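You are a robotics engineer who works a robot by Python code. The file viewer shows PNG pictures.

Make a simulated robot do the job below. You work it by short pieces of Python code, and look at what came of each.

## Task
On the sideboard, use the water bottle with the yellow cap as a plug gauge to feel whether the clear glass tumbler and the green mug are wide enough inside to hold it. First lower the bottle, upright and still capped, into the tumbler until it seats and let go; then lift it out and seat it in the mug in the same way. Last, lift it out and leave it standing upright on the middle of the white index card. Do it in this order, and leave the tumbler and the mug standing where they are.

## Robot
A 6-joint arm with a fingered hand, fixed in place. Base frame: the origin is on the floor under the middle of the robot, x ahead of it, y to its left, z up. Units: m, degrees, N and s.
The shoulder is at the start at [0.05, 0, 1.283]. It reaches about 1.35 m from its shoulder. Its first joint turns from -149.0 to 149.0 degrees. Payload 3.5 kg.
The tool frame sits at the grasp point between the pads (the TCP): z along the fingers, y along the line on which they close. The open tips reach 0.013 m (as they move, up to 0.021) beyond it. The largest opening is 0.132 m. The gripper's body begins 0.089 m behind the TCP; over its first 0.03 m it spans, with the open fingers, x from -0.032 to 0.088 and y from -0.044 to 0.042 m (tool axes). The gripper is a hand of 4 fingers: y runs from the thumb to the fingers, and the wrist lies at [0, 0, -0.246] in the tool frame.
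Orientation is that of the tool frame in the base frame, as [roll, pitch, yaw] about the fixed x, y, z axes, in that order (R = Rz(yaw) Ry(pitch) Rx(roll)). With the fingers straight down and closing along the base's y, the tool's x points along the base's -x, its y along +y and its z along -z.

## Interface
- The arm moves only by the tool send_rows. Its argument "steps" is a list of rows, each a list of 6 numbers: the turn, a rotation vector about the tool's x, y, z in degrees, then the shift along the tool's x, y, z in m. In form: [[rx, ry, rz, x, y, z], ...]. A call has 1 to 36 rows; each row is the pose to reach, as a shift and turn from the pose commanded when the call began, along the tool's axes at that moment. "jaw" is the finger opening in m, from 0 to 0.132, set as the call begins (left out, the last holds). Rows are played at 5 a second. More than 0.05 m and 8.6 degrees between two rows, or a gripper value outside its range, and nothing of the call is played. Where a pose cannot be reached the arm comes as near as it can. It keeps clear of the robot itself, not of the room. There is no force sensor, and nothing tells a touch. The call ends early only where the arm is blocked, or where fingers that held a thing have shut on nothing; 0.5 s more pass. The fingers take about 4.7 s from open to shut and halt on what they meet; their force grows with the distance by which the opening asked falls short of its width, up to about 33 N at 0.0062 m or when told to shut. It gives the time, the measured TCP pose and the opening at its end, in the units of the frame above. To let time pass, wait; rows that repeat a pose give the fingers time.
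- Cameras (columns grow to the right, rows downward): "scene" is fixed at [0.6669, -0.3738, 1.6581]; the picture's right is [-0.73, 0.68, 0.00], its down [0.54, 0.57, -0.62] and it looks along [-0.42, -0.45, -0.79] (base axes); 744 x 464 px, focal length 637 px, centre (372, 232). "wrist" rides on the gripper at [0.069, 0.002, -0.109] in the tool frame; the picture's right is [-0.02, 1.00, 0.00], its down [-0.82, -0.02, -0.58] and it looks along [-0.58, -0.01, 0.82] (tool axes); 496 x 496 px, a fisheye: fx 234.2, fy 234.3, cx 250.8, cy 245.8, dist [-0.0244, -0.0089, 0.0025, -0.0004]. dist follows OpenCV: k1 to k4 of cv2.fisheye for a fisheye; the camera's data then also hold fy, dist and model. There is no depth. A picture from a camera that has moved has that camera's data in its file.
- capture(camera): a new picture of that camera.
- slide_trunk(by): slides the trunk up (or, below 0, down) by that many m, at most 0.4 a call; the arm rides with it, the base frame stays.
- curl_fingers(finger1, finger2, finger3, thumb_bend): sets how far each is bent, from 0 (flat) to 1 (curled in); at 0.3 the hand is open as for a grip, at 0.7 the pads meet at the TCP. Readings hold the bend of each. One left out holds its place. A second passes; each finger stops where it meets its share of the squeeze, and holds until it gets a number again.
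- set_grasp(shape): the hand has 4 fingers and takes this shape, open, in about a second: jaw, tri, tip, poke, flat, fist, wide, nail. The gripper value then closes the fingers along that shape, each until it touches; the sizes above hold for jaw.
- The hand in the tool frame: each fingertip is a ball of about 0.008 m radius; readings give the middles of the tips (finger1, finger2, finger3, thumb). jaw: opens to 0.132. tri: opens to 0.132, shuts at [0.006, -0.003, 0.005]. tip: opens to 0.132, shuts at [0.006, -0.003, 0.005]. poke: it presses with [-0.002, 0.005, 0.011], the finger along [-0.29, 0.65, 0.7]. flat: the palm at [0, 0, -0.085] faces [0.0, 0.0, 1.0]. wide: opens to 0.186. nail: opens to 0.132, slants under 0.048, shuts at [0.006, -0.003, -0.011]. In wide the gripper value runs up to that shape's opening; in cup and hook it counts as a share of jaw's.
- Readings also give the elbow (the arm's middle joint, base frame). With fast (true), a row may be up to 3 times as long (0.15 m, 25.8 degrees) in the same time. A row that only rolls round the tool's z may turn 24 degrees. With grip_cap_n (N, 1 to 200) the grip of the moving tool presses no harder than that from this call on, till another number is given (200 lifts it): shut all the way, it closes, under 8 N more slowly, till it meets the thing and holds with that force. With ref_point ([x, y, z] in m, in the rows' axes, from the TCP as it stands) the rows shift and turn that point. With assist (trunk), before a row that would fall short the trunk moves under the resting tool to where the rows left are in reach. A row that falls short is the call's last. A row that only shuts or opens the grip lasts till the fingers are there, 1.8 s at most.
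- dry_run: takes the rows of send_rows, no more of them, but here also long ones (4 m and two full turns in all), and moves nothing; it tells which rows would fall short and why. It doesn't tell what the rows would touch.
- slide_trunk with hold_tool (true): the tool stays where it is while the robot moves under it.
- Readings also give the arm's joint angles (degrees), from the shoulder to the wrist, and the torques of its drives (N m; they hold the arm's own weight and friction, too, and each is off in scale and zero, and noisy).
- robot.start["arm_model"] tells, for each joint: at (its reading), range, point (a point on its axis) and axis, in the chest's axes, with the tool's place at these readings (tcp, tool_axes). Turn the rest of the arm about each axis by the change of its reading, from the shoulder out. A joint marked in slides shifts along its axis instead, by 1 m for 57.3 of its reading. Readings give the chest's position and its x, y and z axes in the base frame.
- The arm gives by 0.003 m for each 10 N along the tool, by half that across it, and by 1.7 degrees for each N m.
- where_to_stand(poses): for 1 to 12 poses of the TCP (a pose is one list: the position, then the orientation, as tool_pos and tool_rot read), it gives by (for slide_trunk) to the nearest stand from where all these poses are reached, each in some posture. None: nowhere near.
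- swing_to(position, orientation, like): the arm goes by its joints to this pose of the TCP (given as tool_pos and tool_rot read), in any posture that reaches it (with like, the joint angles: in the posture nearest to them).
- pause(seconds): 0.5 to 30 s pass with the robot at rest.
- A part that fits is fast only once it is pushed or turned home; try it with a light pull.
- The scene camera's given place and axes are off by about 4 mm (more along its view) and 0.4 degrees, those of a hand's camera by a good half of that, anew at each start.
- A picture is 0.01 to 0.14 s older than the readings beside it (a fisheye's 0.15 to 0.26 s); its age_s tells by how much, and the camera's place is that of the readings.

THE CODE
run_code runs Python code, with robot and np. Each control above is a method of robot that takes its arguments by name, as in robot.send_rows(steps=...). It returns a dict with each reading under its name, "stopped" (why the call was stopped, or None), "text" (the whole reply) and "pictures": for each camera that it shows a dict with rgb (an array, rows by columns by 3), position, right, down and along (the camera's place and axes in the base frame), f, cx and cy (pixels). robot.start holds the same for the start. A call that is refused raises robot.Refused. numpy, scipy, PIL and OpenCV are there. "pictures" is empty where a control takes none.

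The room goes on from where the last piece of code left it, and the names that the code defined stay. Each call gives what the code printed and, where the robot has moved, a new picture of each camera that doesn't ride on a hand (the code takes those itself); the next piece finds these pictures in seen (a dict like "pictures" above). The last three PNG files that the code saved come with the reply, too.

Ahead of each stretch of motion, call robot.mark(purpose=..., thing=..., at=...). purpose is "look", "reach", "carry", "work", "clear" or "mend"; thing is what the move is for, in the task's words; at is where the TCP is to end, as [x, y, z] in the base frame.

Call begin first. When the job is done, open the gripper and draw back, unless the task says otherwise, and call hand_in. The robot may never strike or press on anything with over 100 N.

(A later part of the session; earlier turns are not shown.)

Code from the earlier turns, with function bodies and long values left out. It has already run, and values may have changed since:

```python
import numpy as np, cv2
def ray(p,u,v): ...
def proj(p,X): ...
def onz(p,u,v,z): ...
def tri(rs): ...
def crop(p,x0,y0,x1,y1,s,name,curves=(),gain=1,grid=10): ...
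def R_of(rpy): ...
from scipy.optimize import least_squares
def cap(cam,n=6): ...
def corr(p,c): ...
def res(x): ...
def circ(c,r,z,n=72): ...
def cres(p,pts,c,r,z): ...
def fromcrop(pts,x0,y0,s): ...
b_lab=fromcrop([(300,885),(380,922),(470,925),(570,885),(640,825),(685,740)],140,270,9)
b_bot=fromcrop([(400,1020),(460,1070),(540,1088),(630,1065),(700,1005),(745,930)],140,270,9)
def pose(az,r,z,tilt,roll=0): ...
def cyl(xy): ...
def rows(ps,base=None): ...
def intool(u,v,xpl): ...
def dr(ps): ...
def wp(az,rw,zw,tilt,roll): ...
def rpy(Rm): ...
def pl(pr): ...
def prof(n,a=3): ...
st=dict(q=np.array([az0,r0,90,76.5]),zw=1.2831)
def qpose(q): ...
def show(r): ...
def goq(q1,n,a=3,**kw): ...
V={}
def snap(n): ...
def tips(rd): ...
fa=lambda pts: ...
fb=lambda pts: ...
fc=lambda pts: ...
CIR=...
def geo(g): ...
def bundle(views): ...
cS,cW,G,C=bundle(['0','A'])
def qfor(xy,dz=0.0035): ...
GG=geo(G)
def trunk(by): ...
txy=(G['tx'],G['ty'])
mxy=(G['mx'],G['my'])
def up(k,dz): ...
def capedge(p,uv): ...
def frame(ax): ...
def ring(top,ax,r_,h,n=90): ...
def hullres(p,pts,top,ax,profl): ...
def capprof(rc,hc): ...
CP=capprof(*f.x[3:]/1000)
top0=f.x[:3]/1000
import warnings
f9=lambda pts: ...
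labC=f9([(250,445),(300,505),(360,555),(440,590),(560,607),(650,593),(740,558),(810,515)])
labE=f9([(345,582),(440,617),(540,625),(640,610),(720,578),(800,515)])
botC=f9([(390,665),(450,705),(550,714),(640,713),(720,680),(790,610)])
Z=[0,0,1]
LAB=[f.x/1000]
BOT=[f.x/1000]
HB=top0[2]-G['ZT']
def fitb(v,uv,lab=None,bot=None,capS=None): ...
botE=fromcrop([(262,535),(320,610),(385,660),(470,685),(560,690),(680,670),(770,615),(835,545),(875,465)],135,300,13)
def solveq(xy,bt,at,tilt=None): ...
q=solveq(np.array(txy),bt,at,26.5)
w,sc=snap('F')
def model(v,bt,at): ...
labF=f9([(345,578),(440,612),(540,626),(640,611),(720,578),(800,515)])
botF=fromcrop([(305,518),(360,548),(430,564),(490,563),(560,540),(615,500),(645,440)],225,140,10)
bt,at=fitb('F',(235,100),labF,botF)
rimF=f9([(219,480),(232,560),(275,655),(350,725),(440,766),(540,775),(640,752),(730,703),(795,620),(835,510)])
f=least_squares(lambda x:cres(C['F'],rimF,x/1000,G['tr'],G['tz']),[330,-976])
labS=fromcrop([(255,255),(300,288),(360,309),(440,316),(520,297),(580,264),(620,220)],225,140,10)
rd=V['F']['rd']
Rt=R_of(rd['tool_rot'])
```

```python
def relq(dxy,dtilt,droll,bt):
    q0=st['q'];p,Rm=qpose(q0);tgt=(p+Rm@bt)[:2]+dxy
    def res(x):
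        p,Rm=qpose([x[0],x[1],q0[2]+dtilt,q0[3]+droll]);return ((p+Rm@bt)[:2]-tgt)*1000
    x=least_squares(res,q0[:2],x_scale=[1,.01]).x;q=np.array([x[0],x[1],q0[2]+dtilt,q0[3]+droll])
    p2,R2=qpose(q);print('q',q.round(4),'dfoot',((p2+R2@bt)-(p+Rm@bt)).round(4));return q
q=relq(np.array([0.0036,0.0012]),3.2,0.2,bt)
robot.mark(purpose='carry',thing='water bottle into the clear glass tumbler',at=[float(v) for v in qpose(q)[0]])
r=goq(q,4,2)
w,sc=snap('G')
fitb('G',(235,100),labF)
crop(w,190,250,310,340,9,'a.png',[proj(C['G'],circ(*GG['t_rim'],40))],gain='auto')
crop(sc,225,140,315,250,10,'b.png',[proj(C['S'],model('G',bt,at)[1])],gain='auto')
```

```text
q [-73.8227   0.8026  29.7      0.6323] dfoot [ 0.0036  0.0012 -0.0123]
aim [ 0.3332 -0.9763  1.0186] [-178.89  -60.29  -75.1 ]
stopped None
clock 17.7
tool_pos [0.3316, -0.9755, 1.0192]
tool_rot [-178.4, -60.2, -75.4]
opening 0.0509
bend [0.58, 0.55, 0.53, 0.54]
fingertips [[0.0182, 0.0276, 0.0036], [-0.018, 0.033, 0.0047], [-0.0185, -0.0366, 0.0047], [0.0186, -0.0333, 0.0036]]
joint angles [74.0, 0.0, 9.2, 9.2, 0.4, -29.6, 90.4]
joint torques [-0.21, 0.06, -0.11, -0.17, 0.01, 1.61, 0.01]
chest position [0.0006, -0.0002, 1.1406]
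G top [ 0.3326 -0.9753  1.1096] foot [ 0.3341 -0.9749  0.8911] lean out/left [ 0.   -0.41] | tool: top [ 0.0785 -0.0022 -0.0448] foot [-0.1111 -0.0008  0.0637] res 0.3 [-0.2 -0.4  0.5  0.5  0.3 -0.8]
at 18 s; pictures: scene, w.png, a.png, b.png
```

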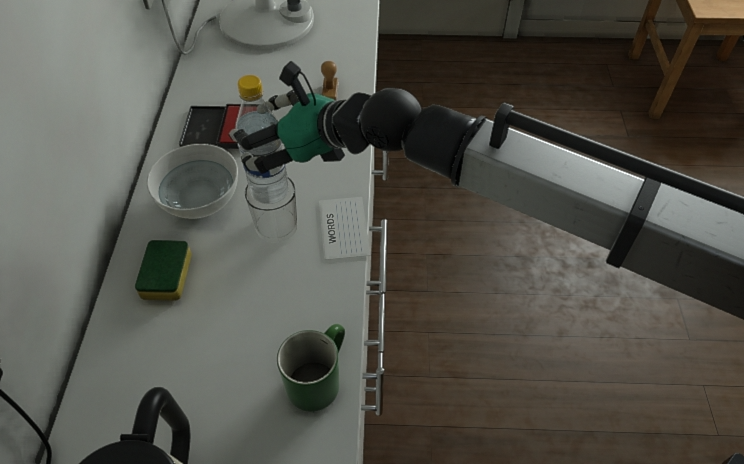

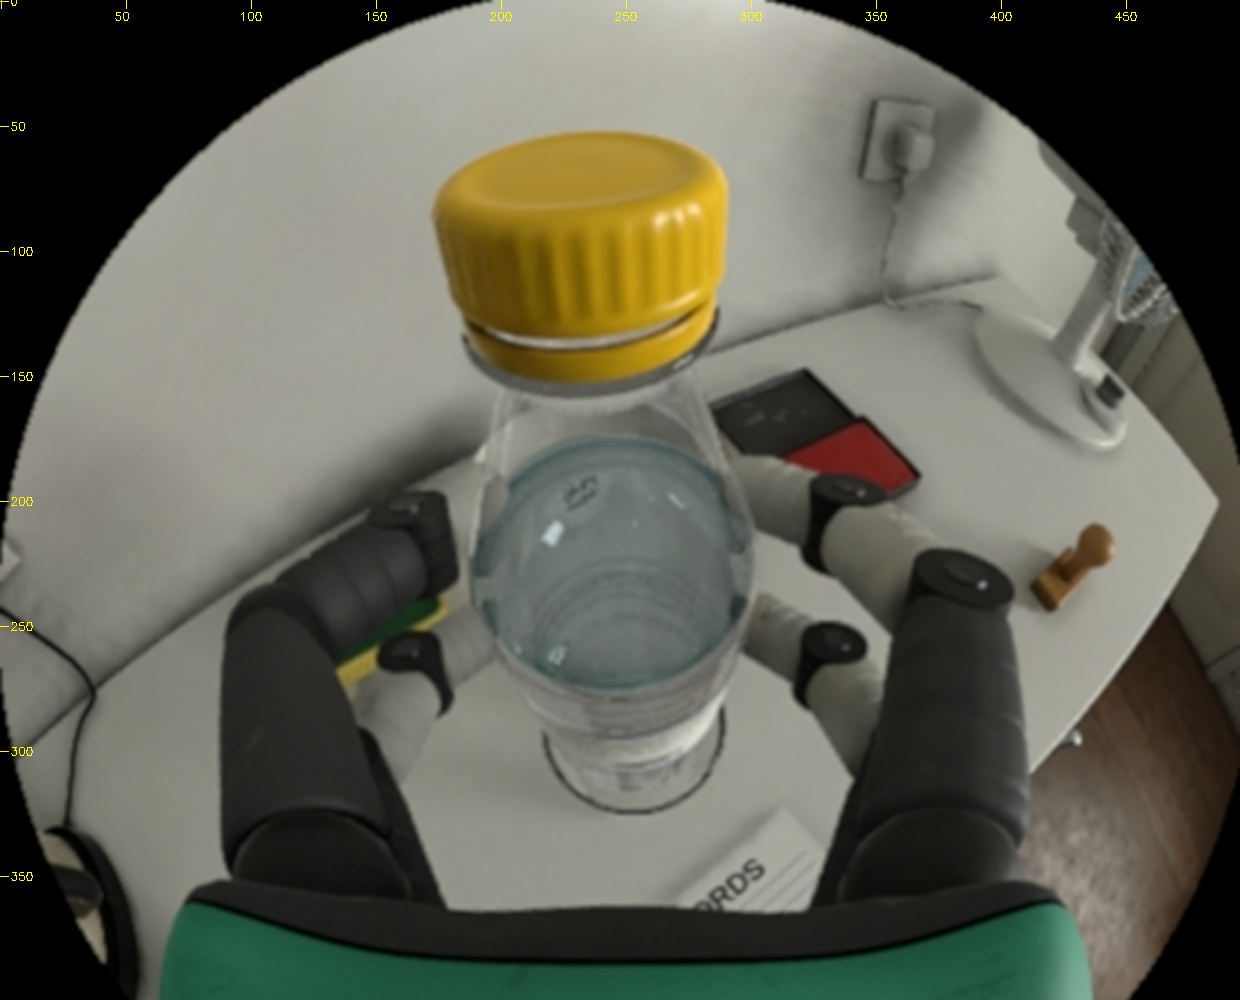

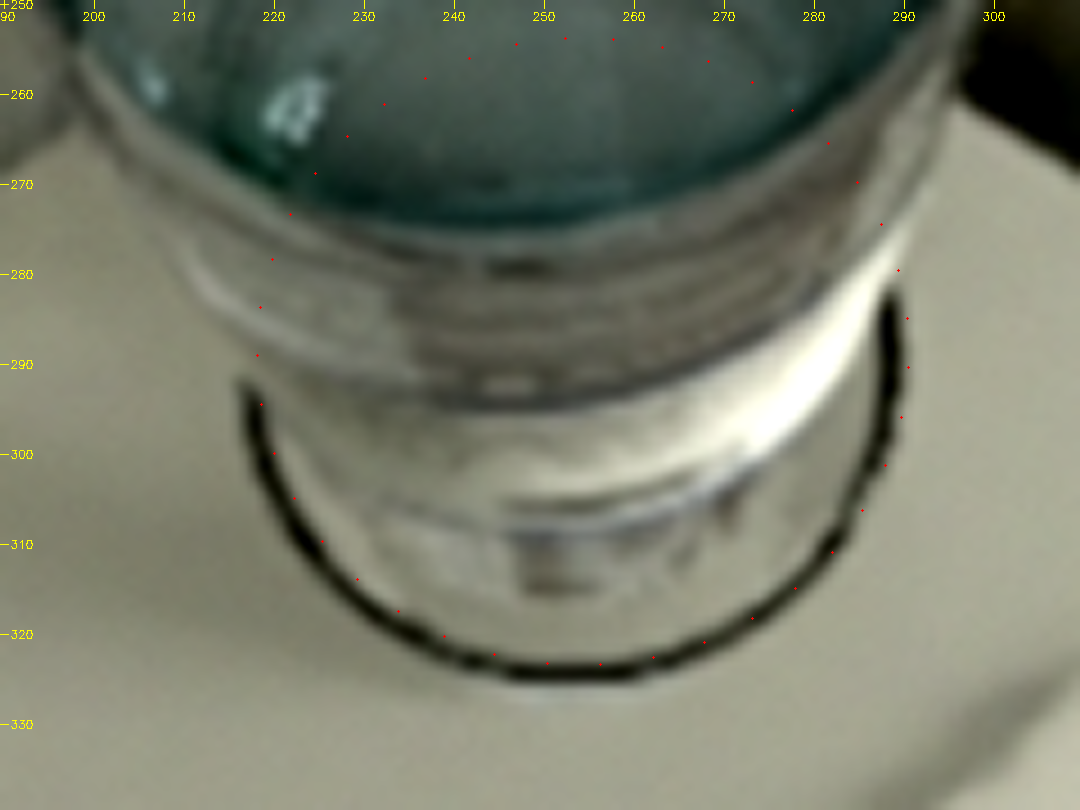

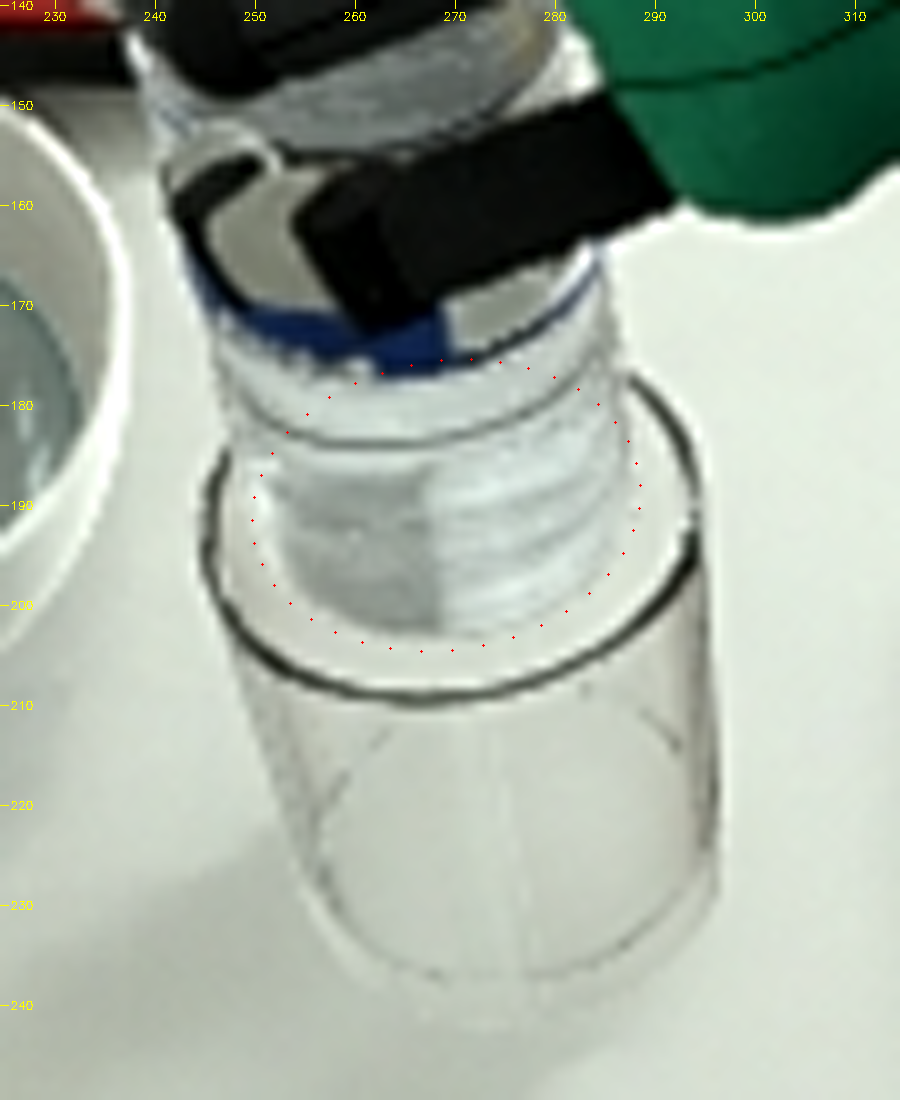

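```python
p_=qpose(st['q'])[0]
robot.mark(purpose='carry',thing='water bottle into the clear glass tumbler',at=[float(p_[0]),float(p_[1]),float(p_[2]-0.086)])
r=trunk(-0.072)
w,sc=snap('H')
fitb('H',(235,100),labF)
crop(w,170,230,330,350,7,'a.png',[proj(C['H'],circ(*GG['t_rim'],40))],gain='auto')
crop(sc,225,140,315,250,10,'b.png',[proj(C['S'],circ(*GG['t_rim'],30)),proj(C['S'],circ(*GG['t_in'],30))],gain='auto')
```

```text
stopped None
clock 19.1
tool_pos [0.3318, -0.9764, 0.9476]
tool_rot [-179.0, -60.2, -75.0]
opening 0.0509
bend [0.58, 0.55, 0.53, 0.54]
fingertips [[0.0182, 0.0276, 0.0036], [-0.018, 0.033, 0.0047], [-0.0185, -0.0366, 0.0047], [0.0186, -0.0333, 0.0036]]
joint angles [73.9, 0.0, 9.2, 9.2, 0.1, -29.7, 90.5]
joint torques [-0.12, 0.06, 0.48, 0.37, 0.0, 1.55, 0.04]
chest position [0.0003, 0.0005, 1.0695]
H top [ 0.3325 -0.9738  1.038 ] foot [ 0.3331 -0.9742  0.8195] lean out/left [-0.14 -0.12] | tool: top [ 0.0773 -0.0022 -0.0469] foot [-0.112  -0.0008  0.0621] res 0.26 [-0.2 -0.4  0.4  0.5  0.3 -0.8]
at 19 s; pictures: scene, w.png, a.png, b.png
```

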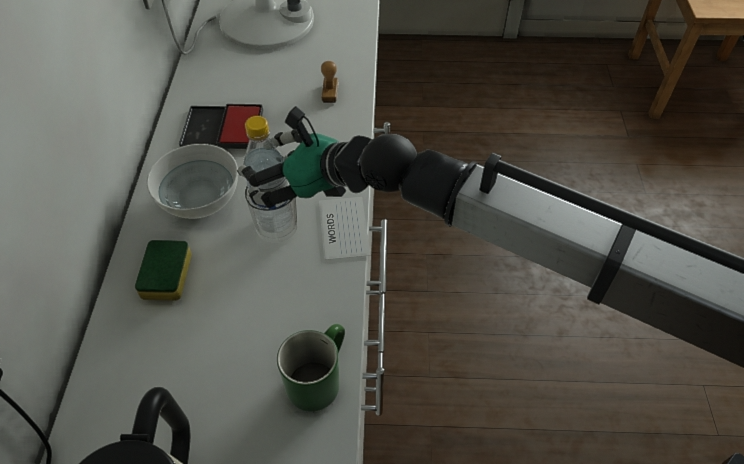

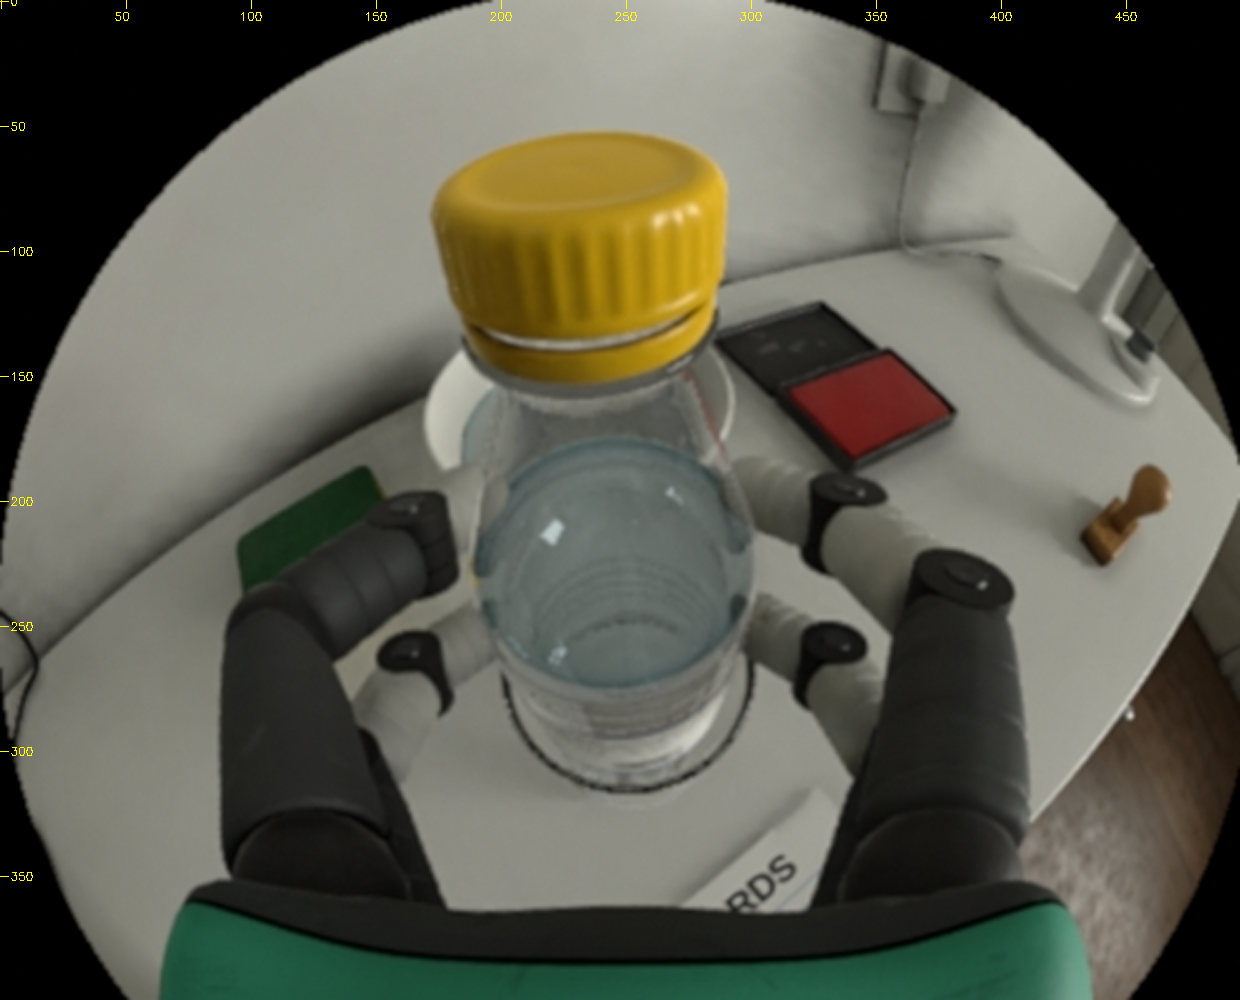

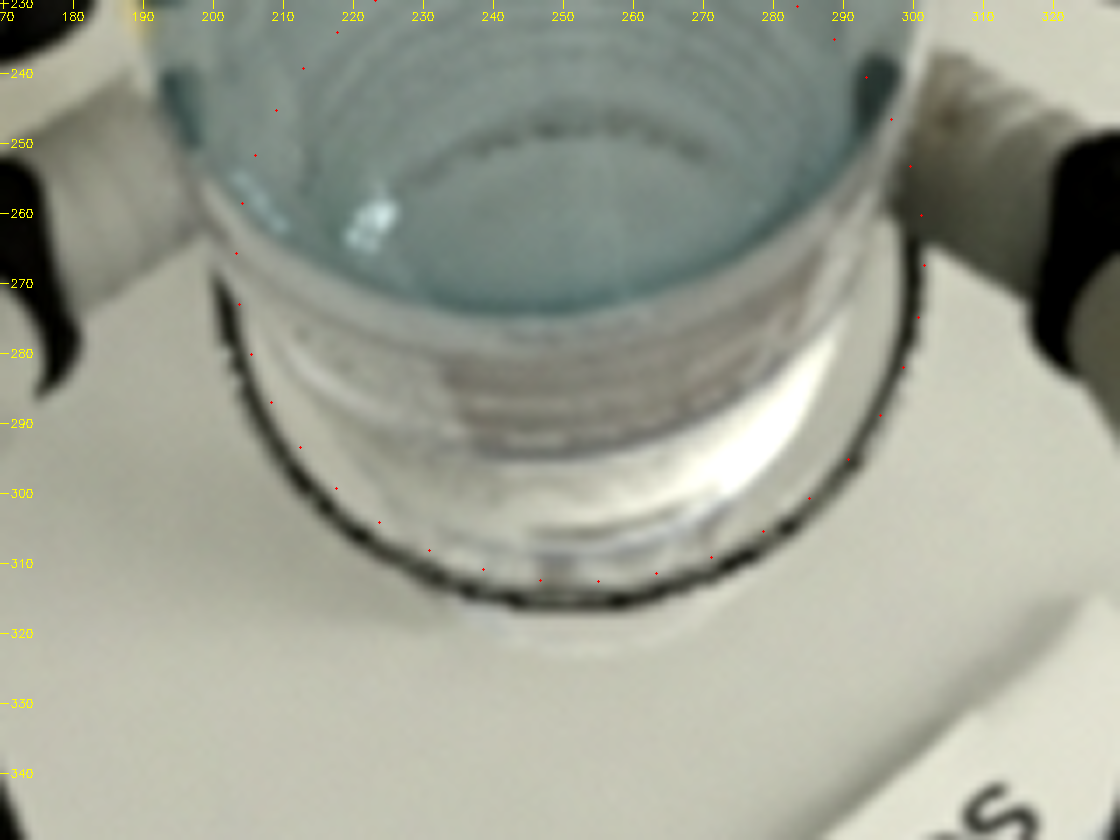

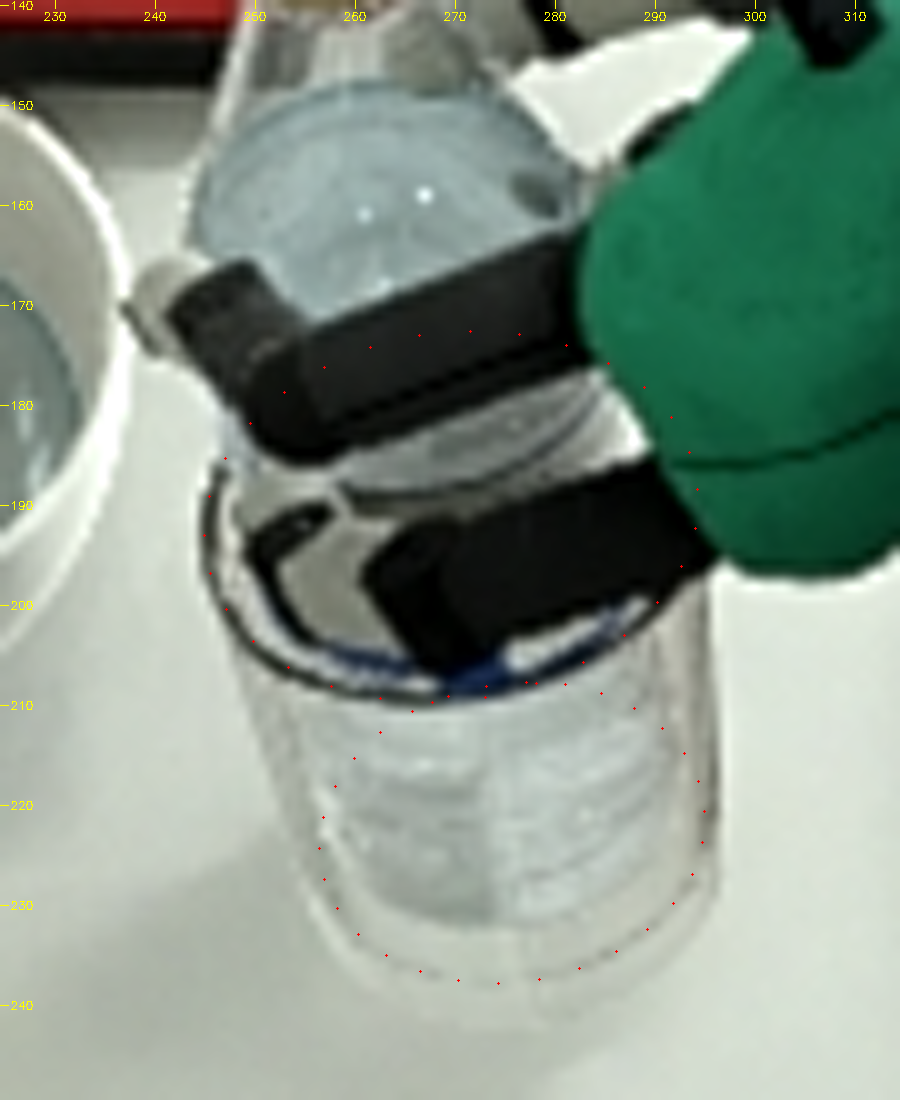

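```python
r=trunk(-0.014)
w,sc=snap('I')
fitb('I',(235,100),labF)
crop(sc,225,140,315,250,10,'b.png',[proj(C['S'],circ(*GG['t_rim'],30)),proj(C['S'],circ(*GG['t_in'],30))],gain='auto')
```

```text
stopped None
clock 20.0
tool_pos [0.3306, -0.9759, 0.9351]
tool_rot [-178.8, -60.6, -75.2]
opening 0.0509
bend [0.58, 0.55, 0.53, 0.54]
fingertips [[0.0182, 0.0276, 0.0036], [-0.018, 0.033, 0.0047], [-0.0185, -0.0366, 0.0047], [0.0186, -0.0333, 0.0036]]
joint angles [74.0, 0.0, 9.2, 9.2, 0.3, -29.4, 90.4]
joint torques [-0.48, 0.04, -1.5, -1.22, 0.01, -0.91, 0.0]
chest position [-0.0002, -0.0006, 1.0574]
I top [ 0.3307 -0.9747  1.0276] foot [ 0.3326 -0.9745  0.8091] lean out/left [-0.09 -0.5 ] | tool: top [ 0.08   -0.0013 -0.0464] foot [-0.1102 -0.001   0.0612] res 0.28 [-0.2 -0.4  0.5  0.5  0.2 -0.9]
at 20 s; pictures: scene, w.png, b.png
```

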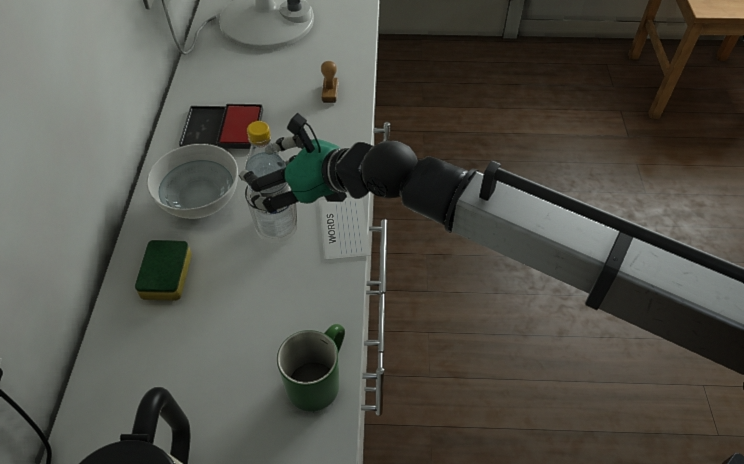

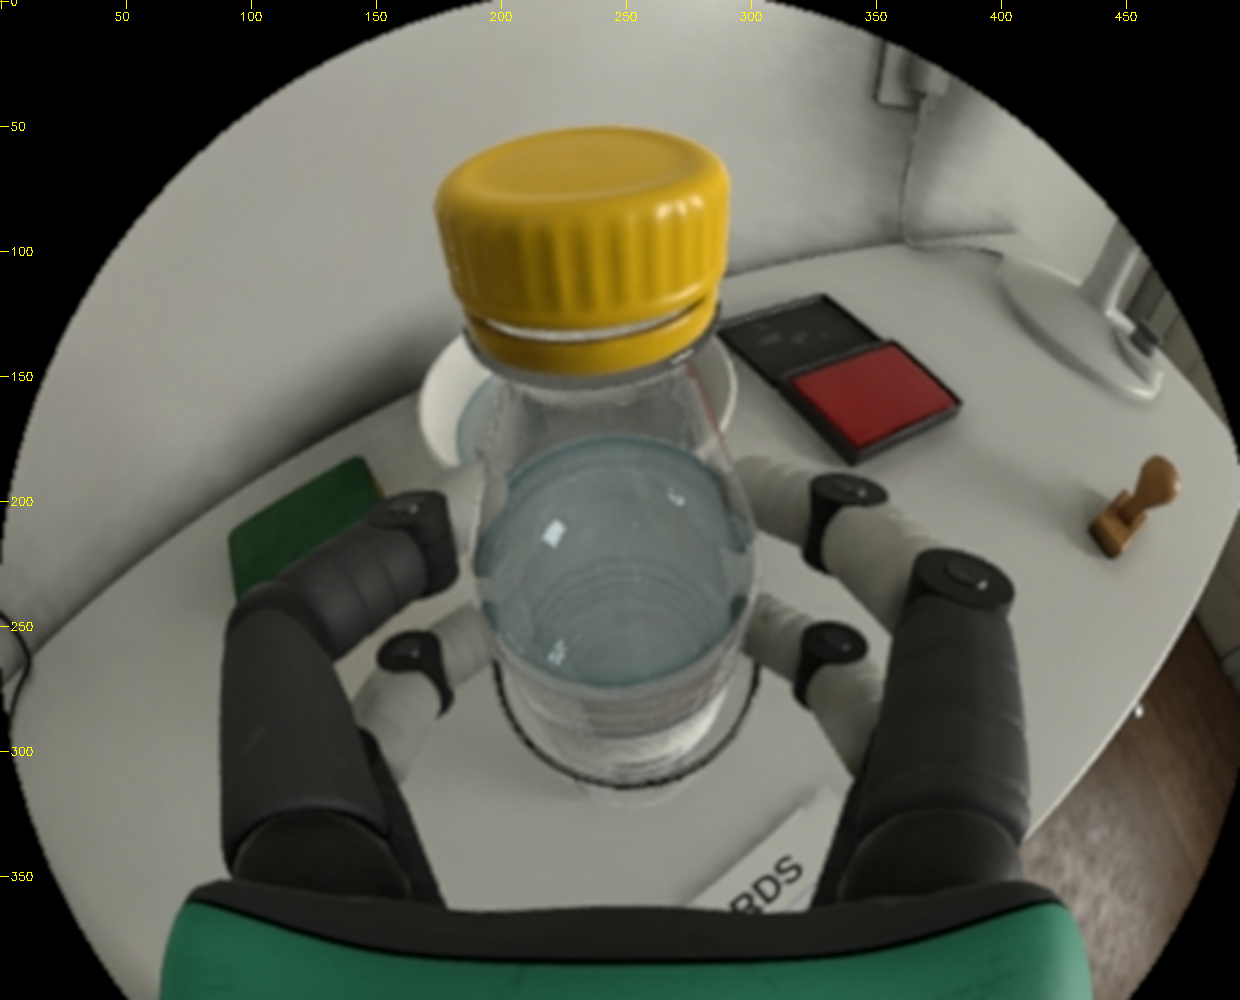

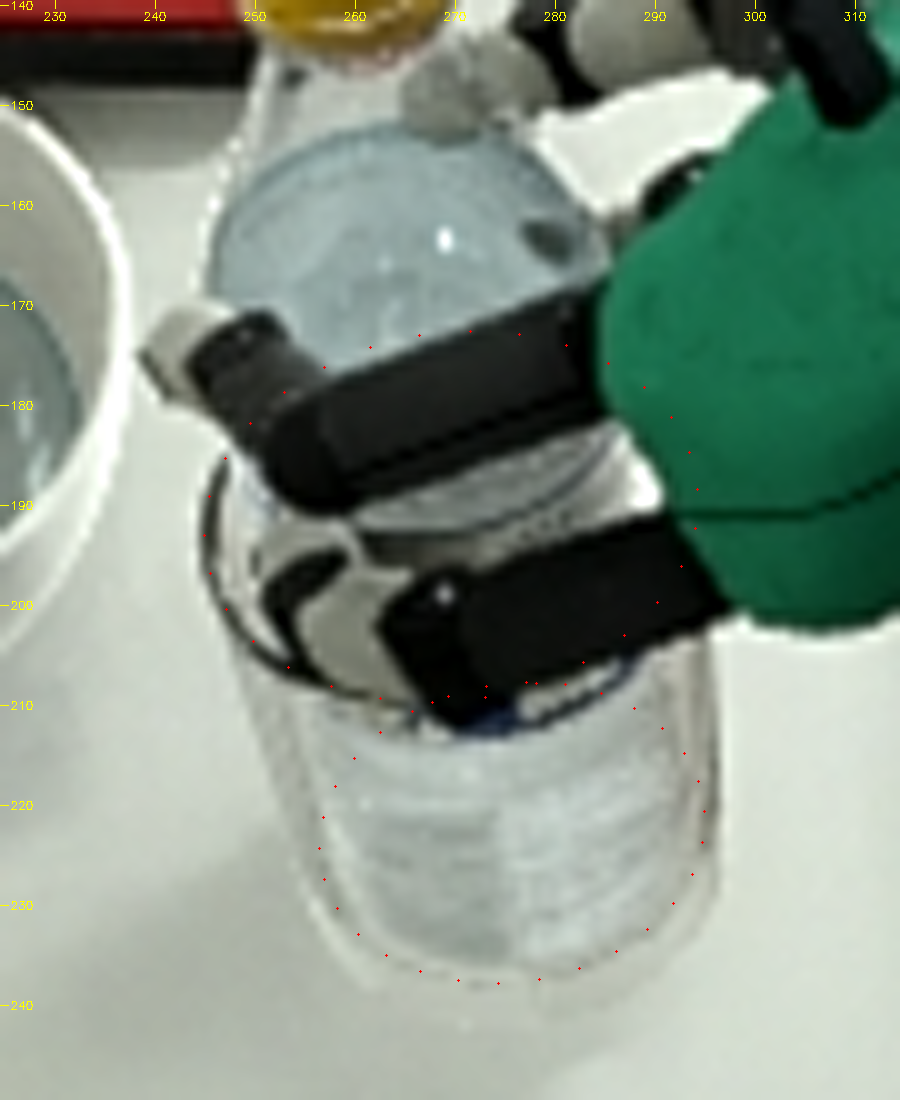

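```python
robot.mark(purpose='clear',thing='water bottle seated in the clear glass tumbler',at=[float(v) for v in qpose(st['q'])[0]])
r=robot.send_rows(steps=[[0]*6],jaw=0.095);show(r)
w,sc=snap('J')
fitb('J',(235,100))
crop(w,190,240,310,330,9,'a.png',gain='auto')
crop(sc,225,110,315,250,8,'b.png',[proj(C['S'],circ(*GG['t_rim'],30)),proj(C['S'],circ(*GG['t_in'],30))],gain='auto')
```

```text
stopped None
clock 21.8
tool_pos [0.3317, -0.9754, 0.9316]
tool_rot [-178.8, -60.1, -75.1]
opening 0.0945
bend [0.41, 0.41, 0.41, 0.41]
fingertips [[0.0178, 0.055, 0.0047], [-0.0177, 0.0551, 0.0053], [-0.0177, -0.0551, 0.0051], [0.0184, -0.0555, 0.0053]]
joint angles [74.0, 0.0, 9.2, 9.2, 0.2, -30.0, 90.4]
joint torques [0.12, 0.06, 0.17, -0.19, 0.02, 0.85, 0.01]
chest position [-0.0, 0.0007, 1.0549]
J top [ 0.3314 -0.9764  1.0275] foot [ 0.3307 -0.9734  0.8091] lean out/left [ 0.82 -0.03] | tool: top [ 0.0836 -0.0005 -0.047 ] foot [-0.1073  0.0017  0.0592] res 0.26 []
at 22 s; pictures: scene, w.png, a.png, b.png
```

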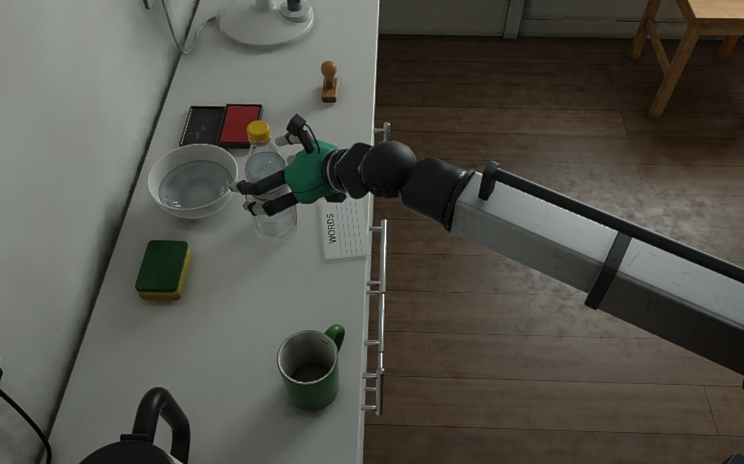

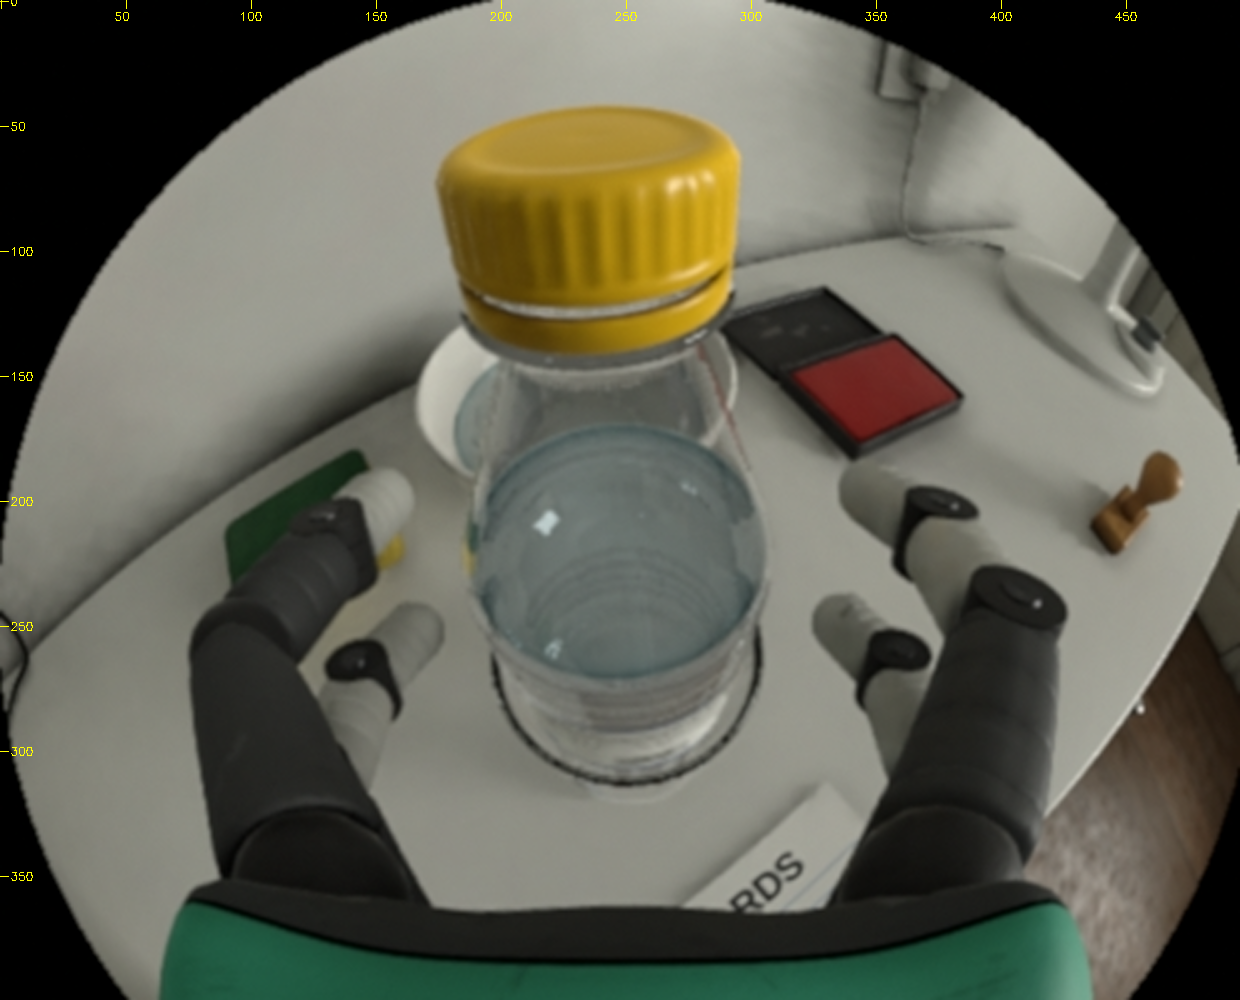

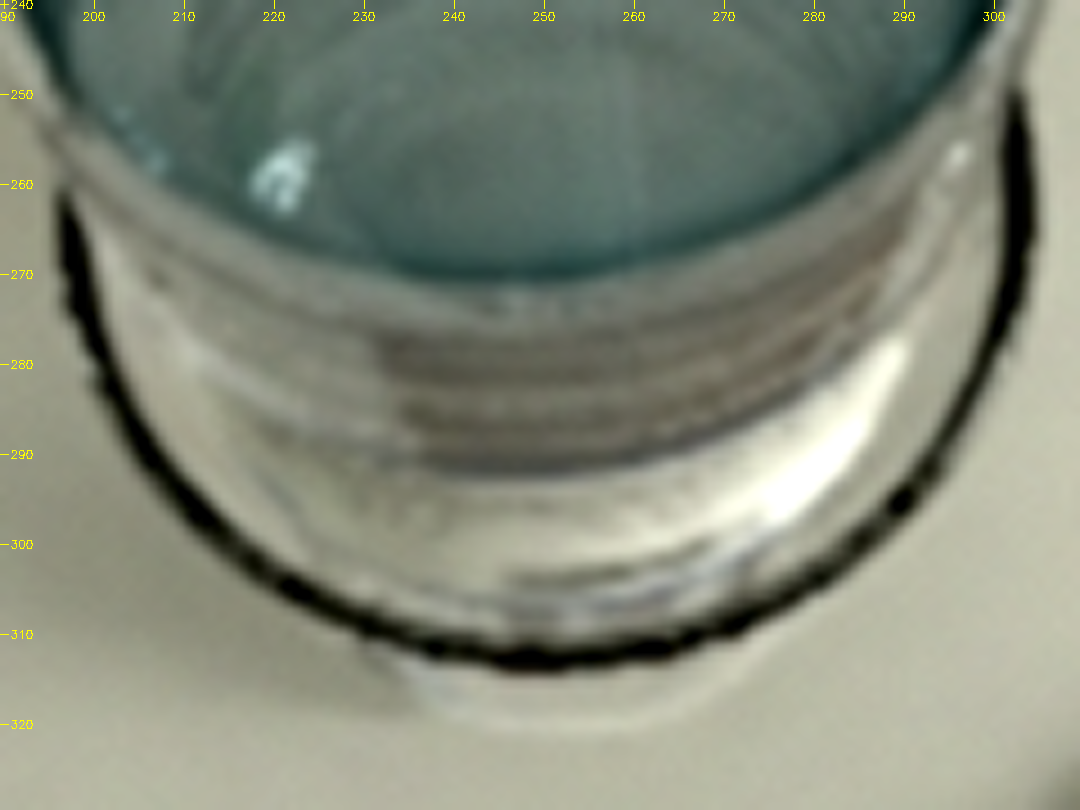

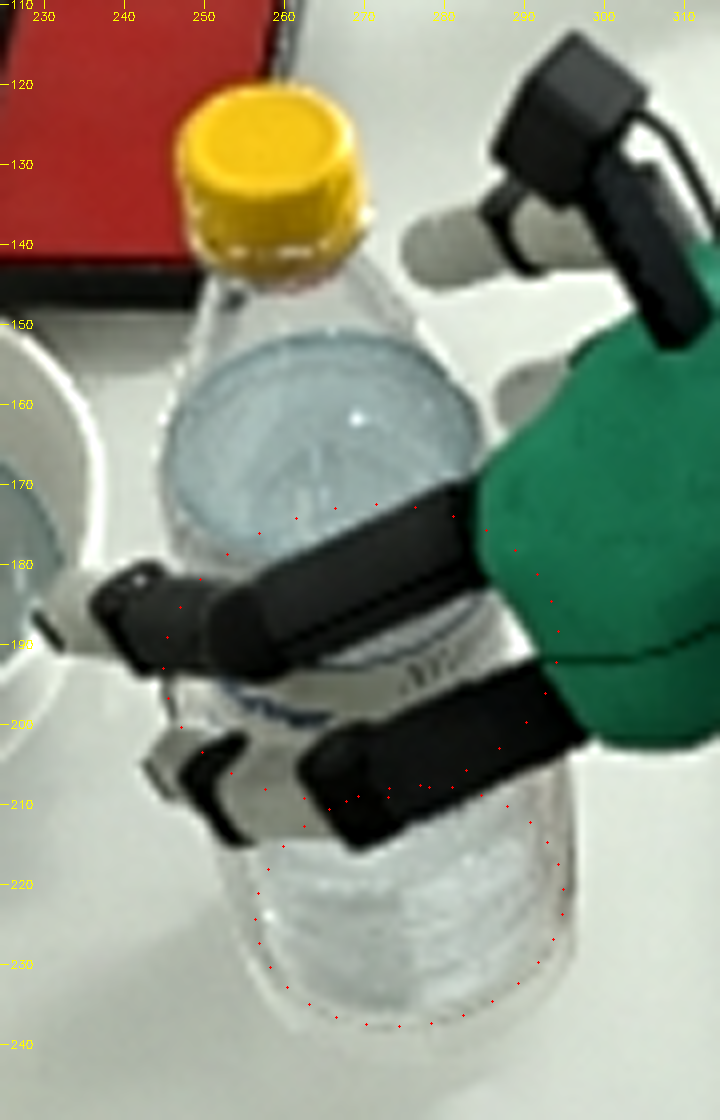

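```python
BIAS=np.array([0.0014,-0.0005]);TILT=14
q=qfor(np.array([0.3312,-0.9760])+BIAS,0.0055);print(q)
p_=qpose(q)[0]
robot.mark(purpose='reach',thing='water bottle in the tumbler',at=[float(p_[0]),float(p_[1]),0.935])
r=goq(q,5,2)
r=trunk(0.9352-qpose(q)[0][2])
w,sc=snap('K')
fitb('K',(240,60))
```

```text
[-73.85950795   0.77224976  14.           0.        ]
aim [ 0.3311 -0.9714  0.995 ] [180.   -76.   -73.86]
stopped None
clock 23.2
tool_pos [0.3298, -0.9688, 0.9949]
tool_rot [-179.3, -75.9, -74.2]
opening 0.0947
bend [0.41, 0.41, 0.41, 0.41]
fingertips [[0.0178, 0.055, 0.0047], [-0.0177, 0.0551, 0.0053], [-0.0177, -0.0551, 0.0051], [0.0184, -0.0555, 0.0053]]
joint angles [74.0, 0.0, 8.3, 8.3, 1.4, -14.2, 88.7]
joint torques [0.34, 0.06, 0.42, 0.32, 0.1, 1.02, -0.02]
chest position [-0.0, 0.0007, 1.0551]
stopped None
clock 24.4
tool_pos [0.3297, -0.9692, 0.9367]
tool_rot [-179.4, -76.1, -74.2]
opening 0.0947
bend [0.41, 0.41, 0.41, 0.41]
fingertips [[0.0178, 0.055, 0.0047], [-0.0177, 0.0551, 0.0053], [-0.0177, -0.0551, 0.0051], [0.0184, -0.0555, 0.0053]]
joint angles [74.0, 0.0, 8.3, 8.3, 1.3, -14.0, 88.8]
joint torques [-0.17, 0.06, -0.04, -0.02, 0.0, 0.87, 0.02]
chest position [0.0008, -0.0014, 0.9951]
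K top [ 0.3303 -0.9787  1.0287] foot [ 0.3301 -0.9726  0.8103] lean out/left [ 1.54 -0.39] | tool: top [ 0.0915  0.0019 -0.0131] foot [-0.1219  0.0009  0.0336] res 0.3 []
at 24 s; pictures: scene, w.png
```

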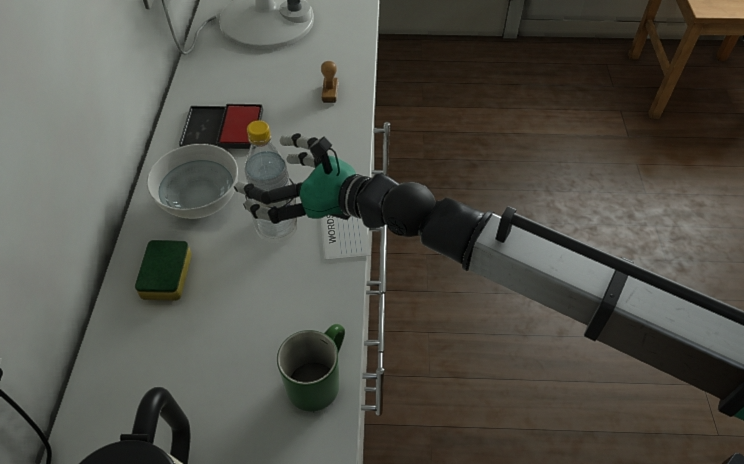

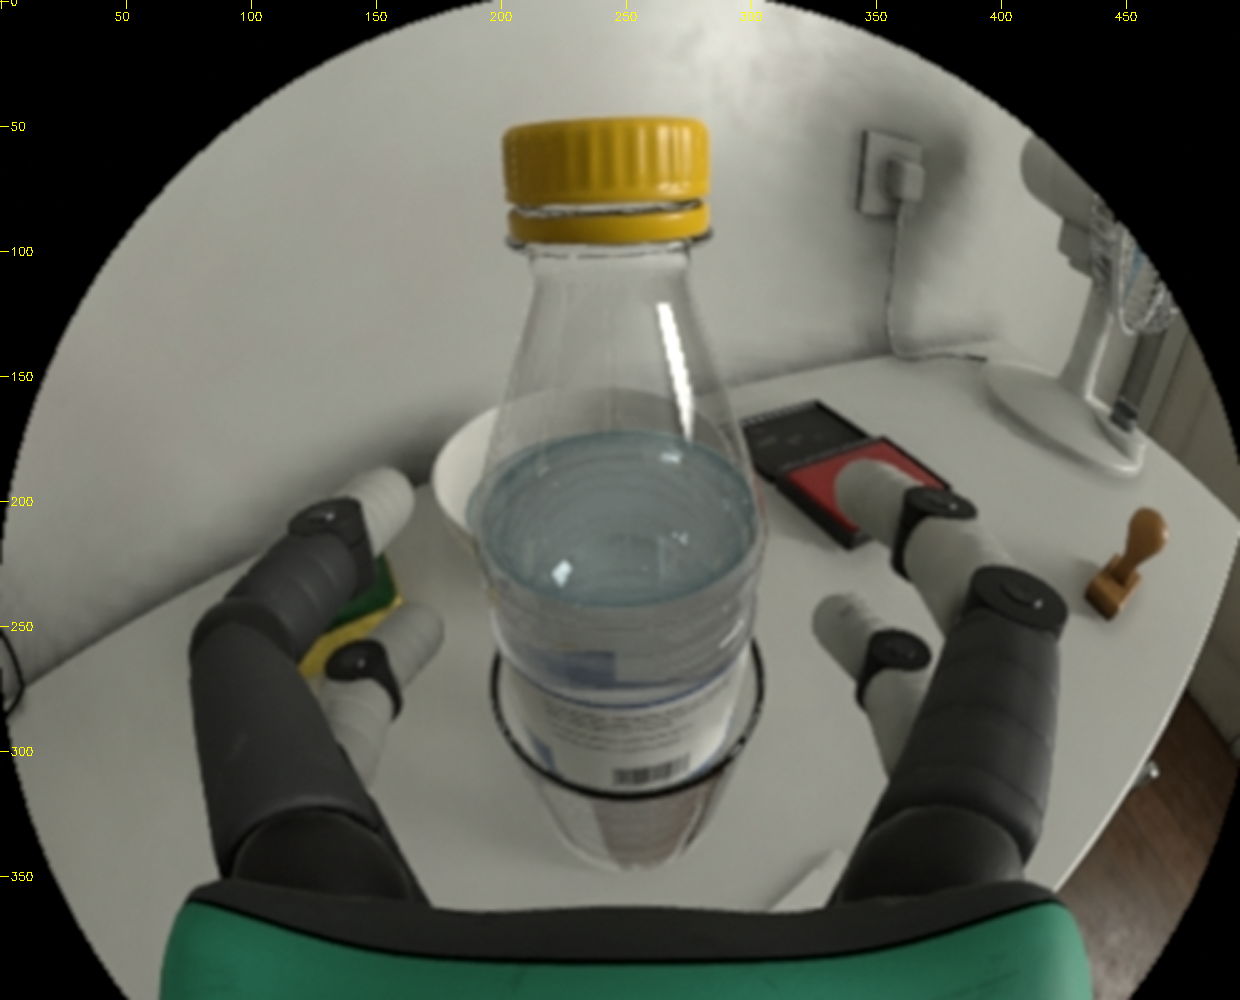

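```python
def grip(dq):
    q1=st['q']+dq;rw=rows([qpose(q1)],qpose(st['q']))
    r=robot.send_rows(steps=rw*10,jaw=0.048,grip_cap_n=17);st['q']=q1;show(r)
grip(np.array([0,0.002,0,0]))
w,sc=snap('L')
fitb('L',(240,60))
```

```text
stopped None
clock 26.5
tool_pos [0.3311, -0.9717, 0.9358]
tool_rot [-179.0, -76.0, -74.6]
opening 0.0529
bend [0.57, 0.55, 0.53, 0.53]
fingertips [[0.0184, 0.031, 0.0043], [-0.0187, 0.0333, 0.0049], [-0.0173, -0.0358, 0.0049], [0.0192, -0.0335, 0.005]]
joint angles [74.0, 0.0, 8.4, 8.4, 1.7, -14.0, 88.5]
joint torques [-0.28, 0.06, -0.44, -0.3, -0.02, 0.98, -0.02]
chest position [0.0008, -0.0014, 0.9952]
L top [ 0.3327 -0.9773  1.0273] foot [ 0.3345 -0.9771  0.8088] lean out/left [-0.07 -0.48] | tool: top [ 0.0902 -0.0003 -0.0165] foot [-0.1217 -0.0012  0.0366] res 0.34 []
at 27 s; pictures: scene, w.png
```

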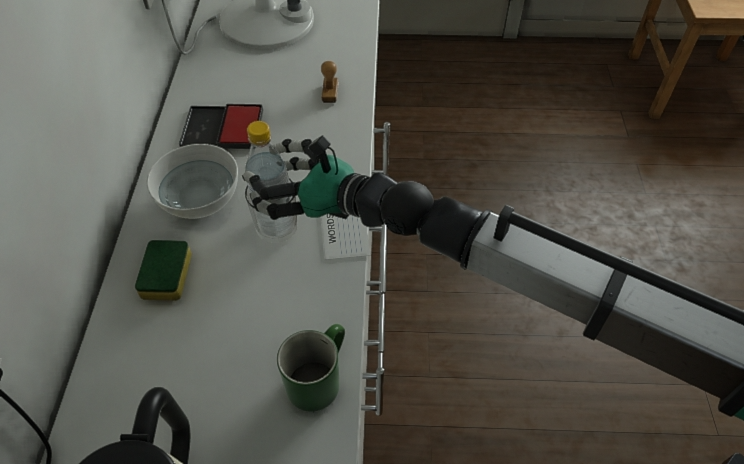

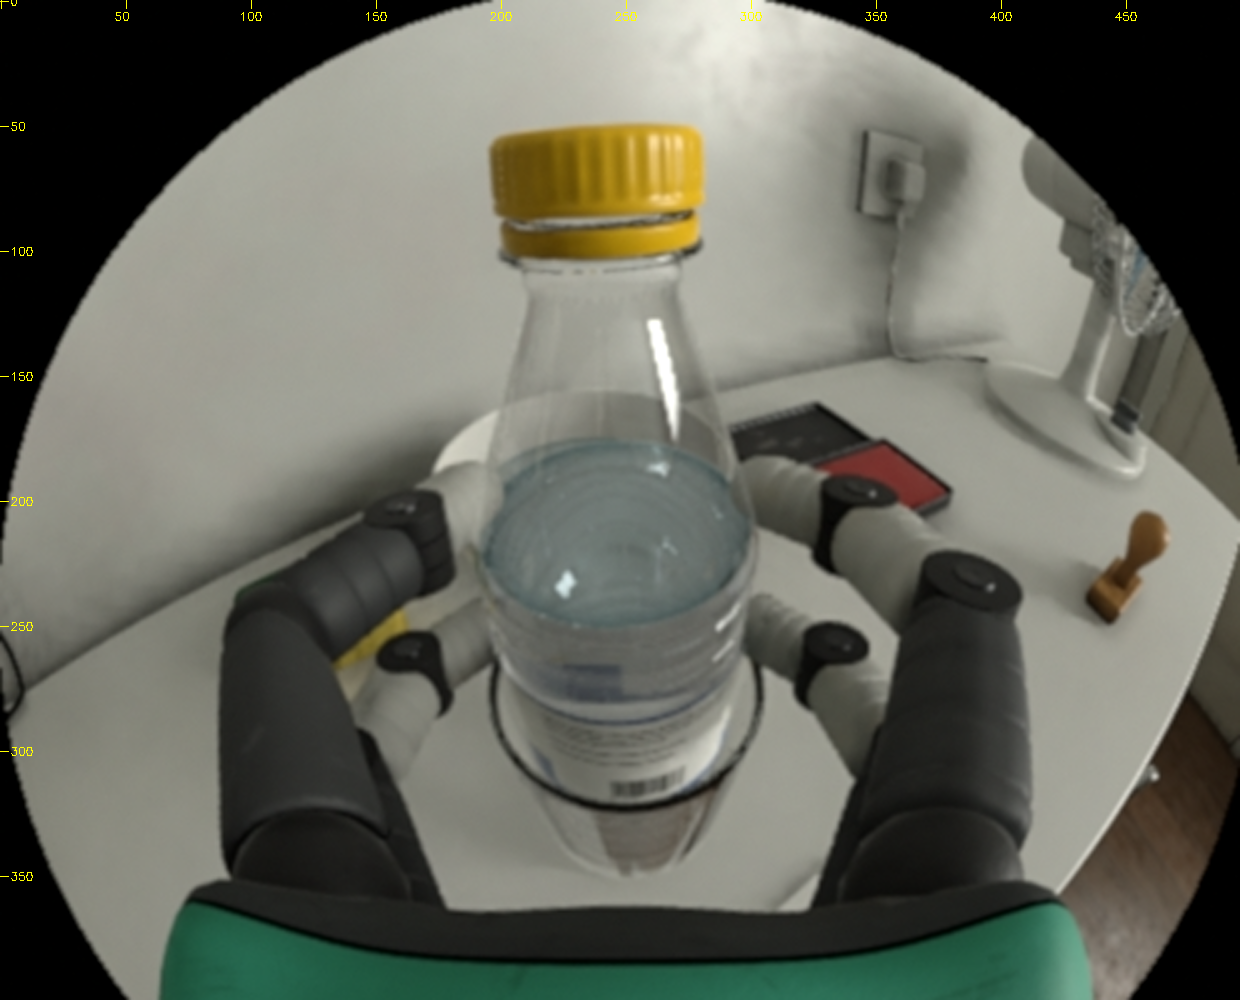

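```python
robot.mark(purpose='carry',thing='water bottle from the tumbler into the green mug',at=[float(v) for v in np.r_[qpose(qfor(mxy,.0055))[0][:2],0.931]])
r=trunk(0.025)
w,sc=snap('M')
fitb('M',(240,70))
crop(sc,225,110,315,250,8,'b.png',[proj(C['S'],circ(*GG['t_rim'],30)),proj(C['S'],circ(*GG['t_in'],30))],gain='auto')
```

```text
stopped None
clock 27.5
tool_pos [0.3311, -0.9724, 0.9602]
tool_rot [-179.4, -75.9, -74.2]
opening 0.0529
bend [0.57, 0.55, 0.53, 0.53]
fingertips [[0.0184, 0.031, 0.0043], [-0.0187, 0.0333, 0.0049], [-0.0173, -0.0358, 0.0049], [0.0192, -0.0335, 0.005]]
joint angles [74.0, 0.0, 8.4, 8.4, 1.5, -14.1, 88.6]
joint torques [0.46, 0.06, 0.25, 0.25, 0.1, 1.92, -0.01]
chest position [0.0008, 0.0001, 1.0208]
M top [ 0.3339 -0.9757  1.0524] foot [ 0.3332 -0.9749  0.834 ] lean out/left [0.26 0.12] | tool: top [ 0.0904 -0.002  -0.0186] foot [-0.1217 -0.001   0.0337] res 0.39 []
at 27 s; pictures: scene, w.png, b.png
```

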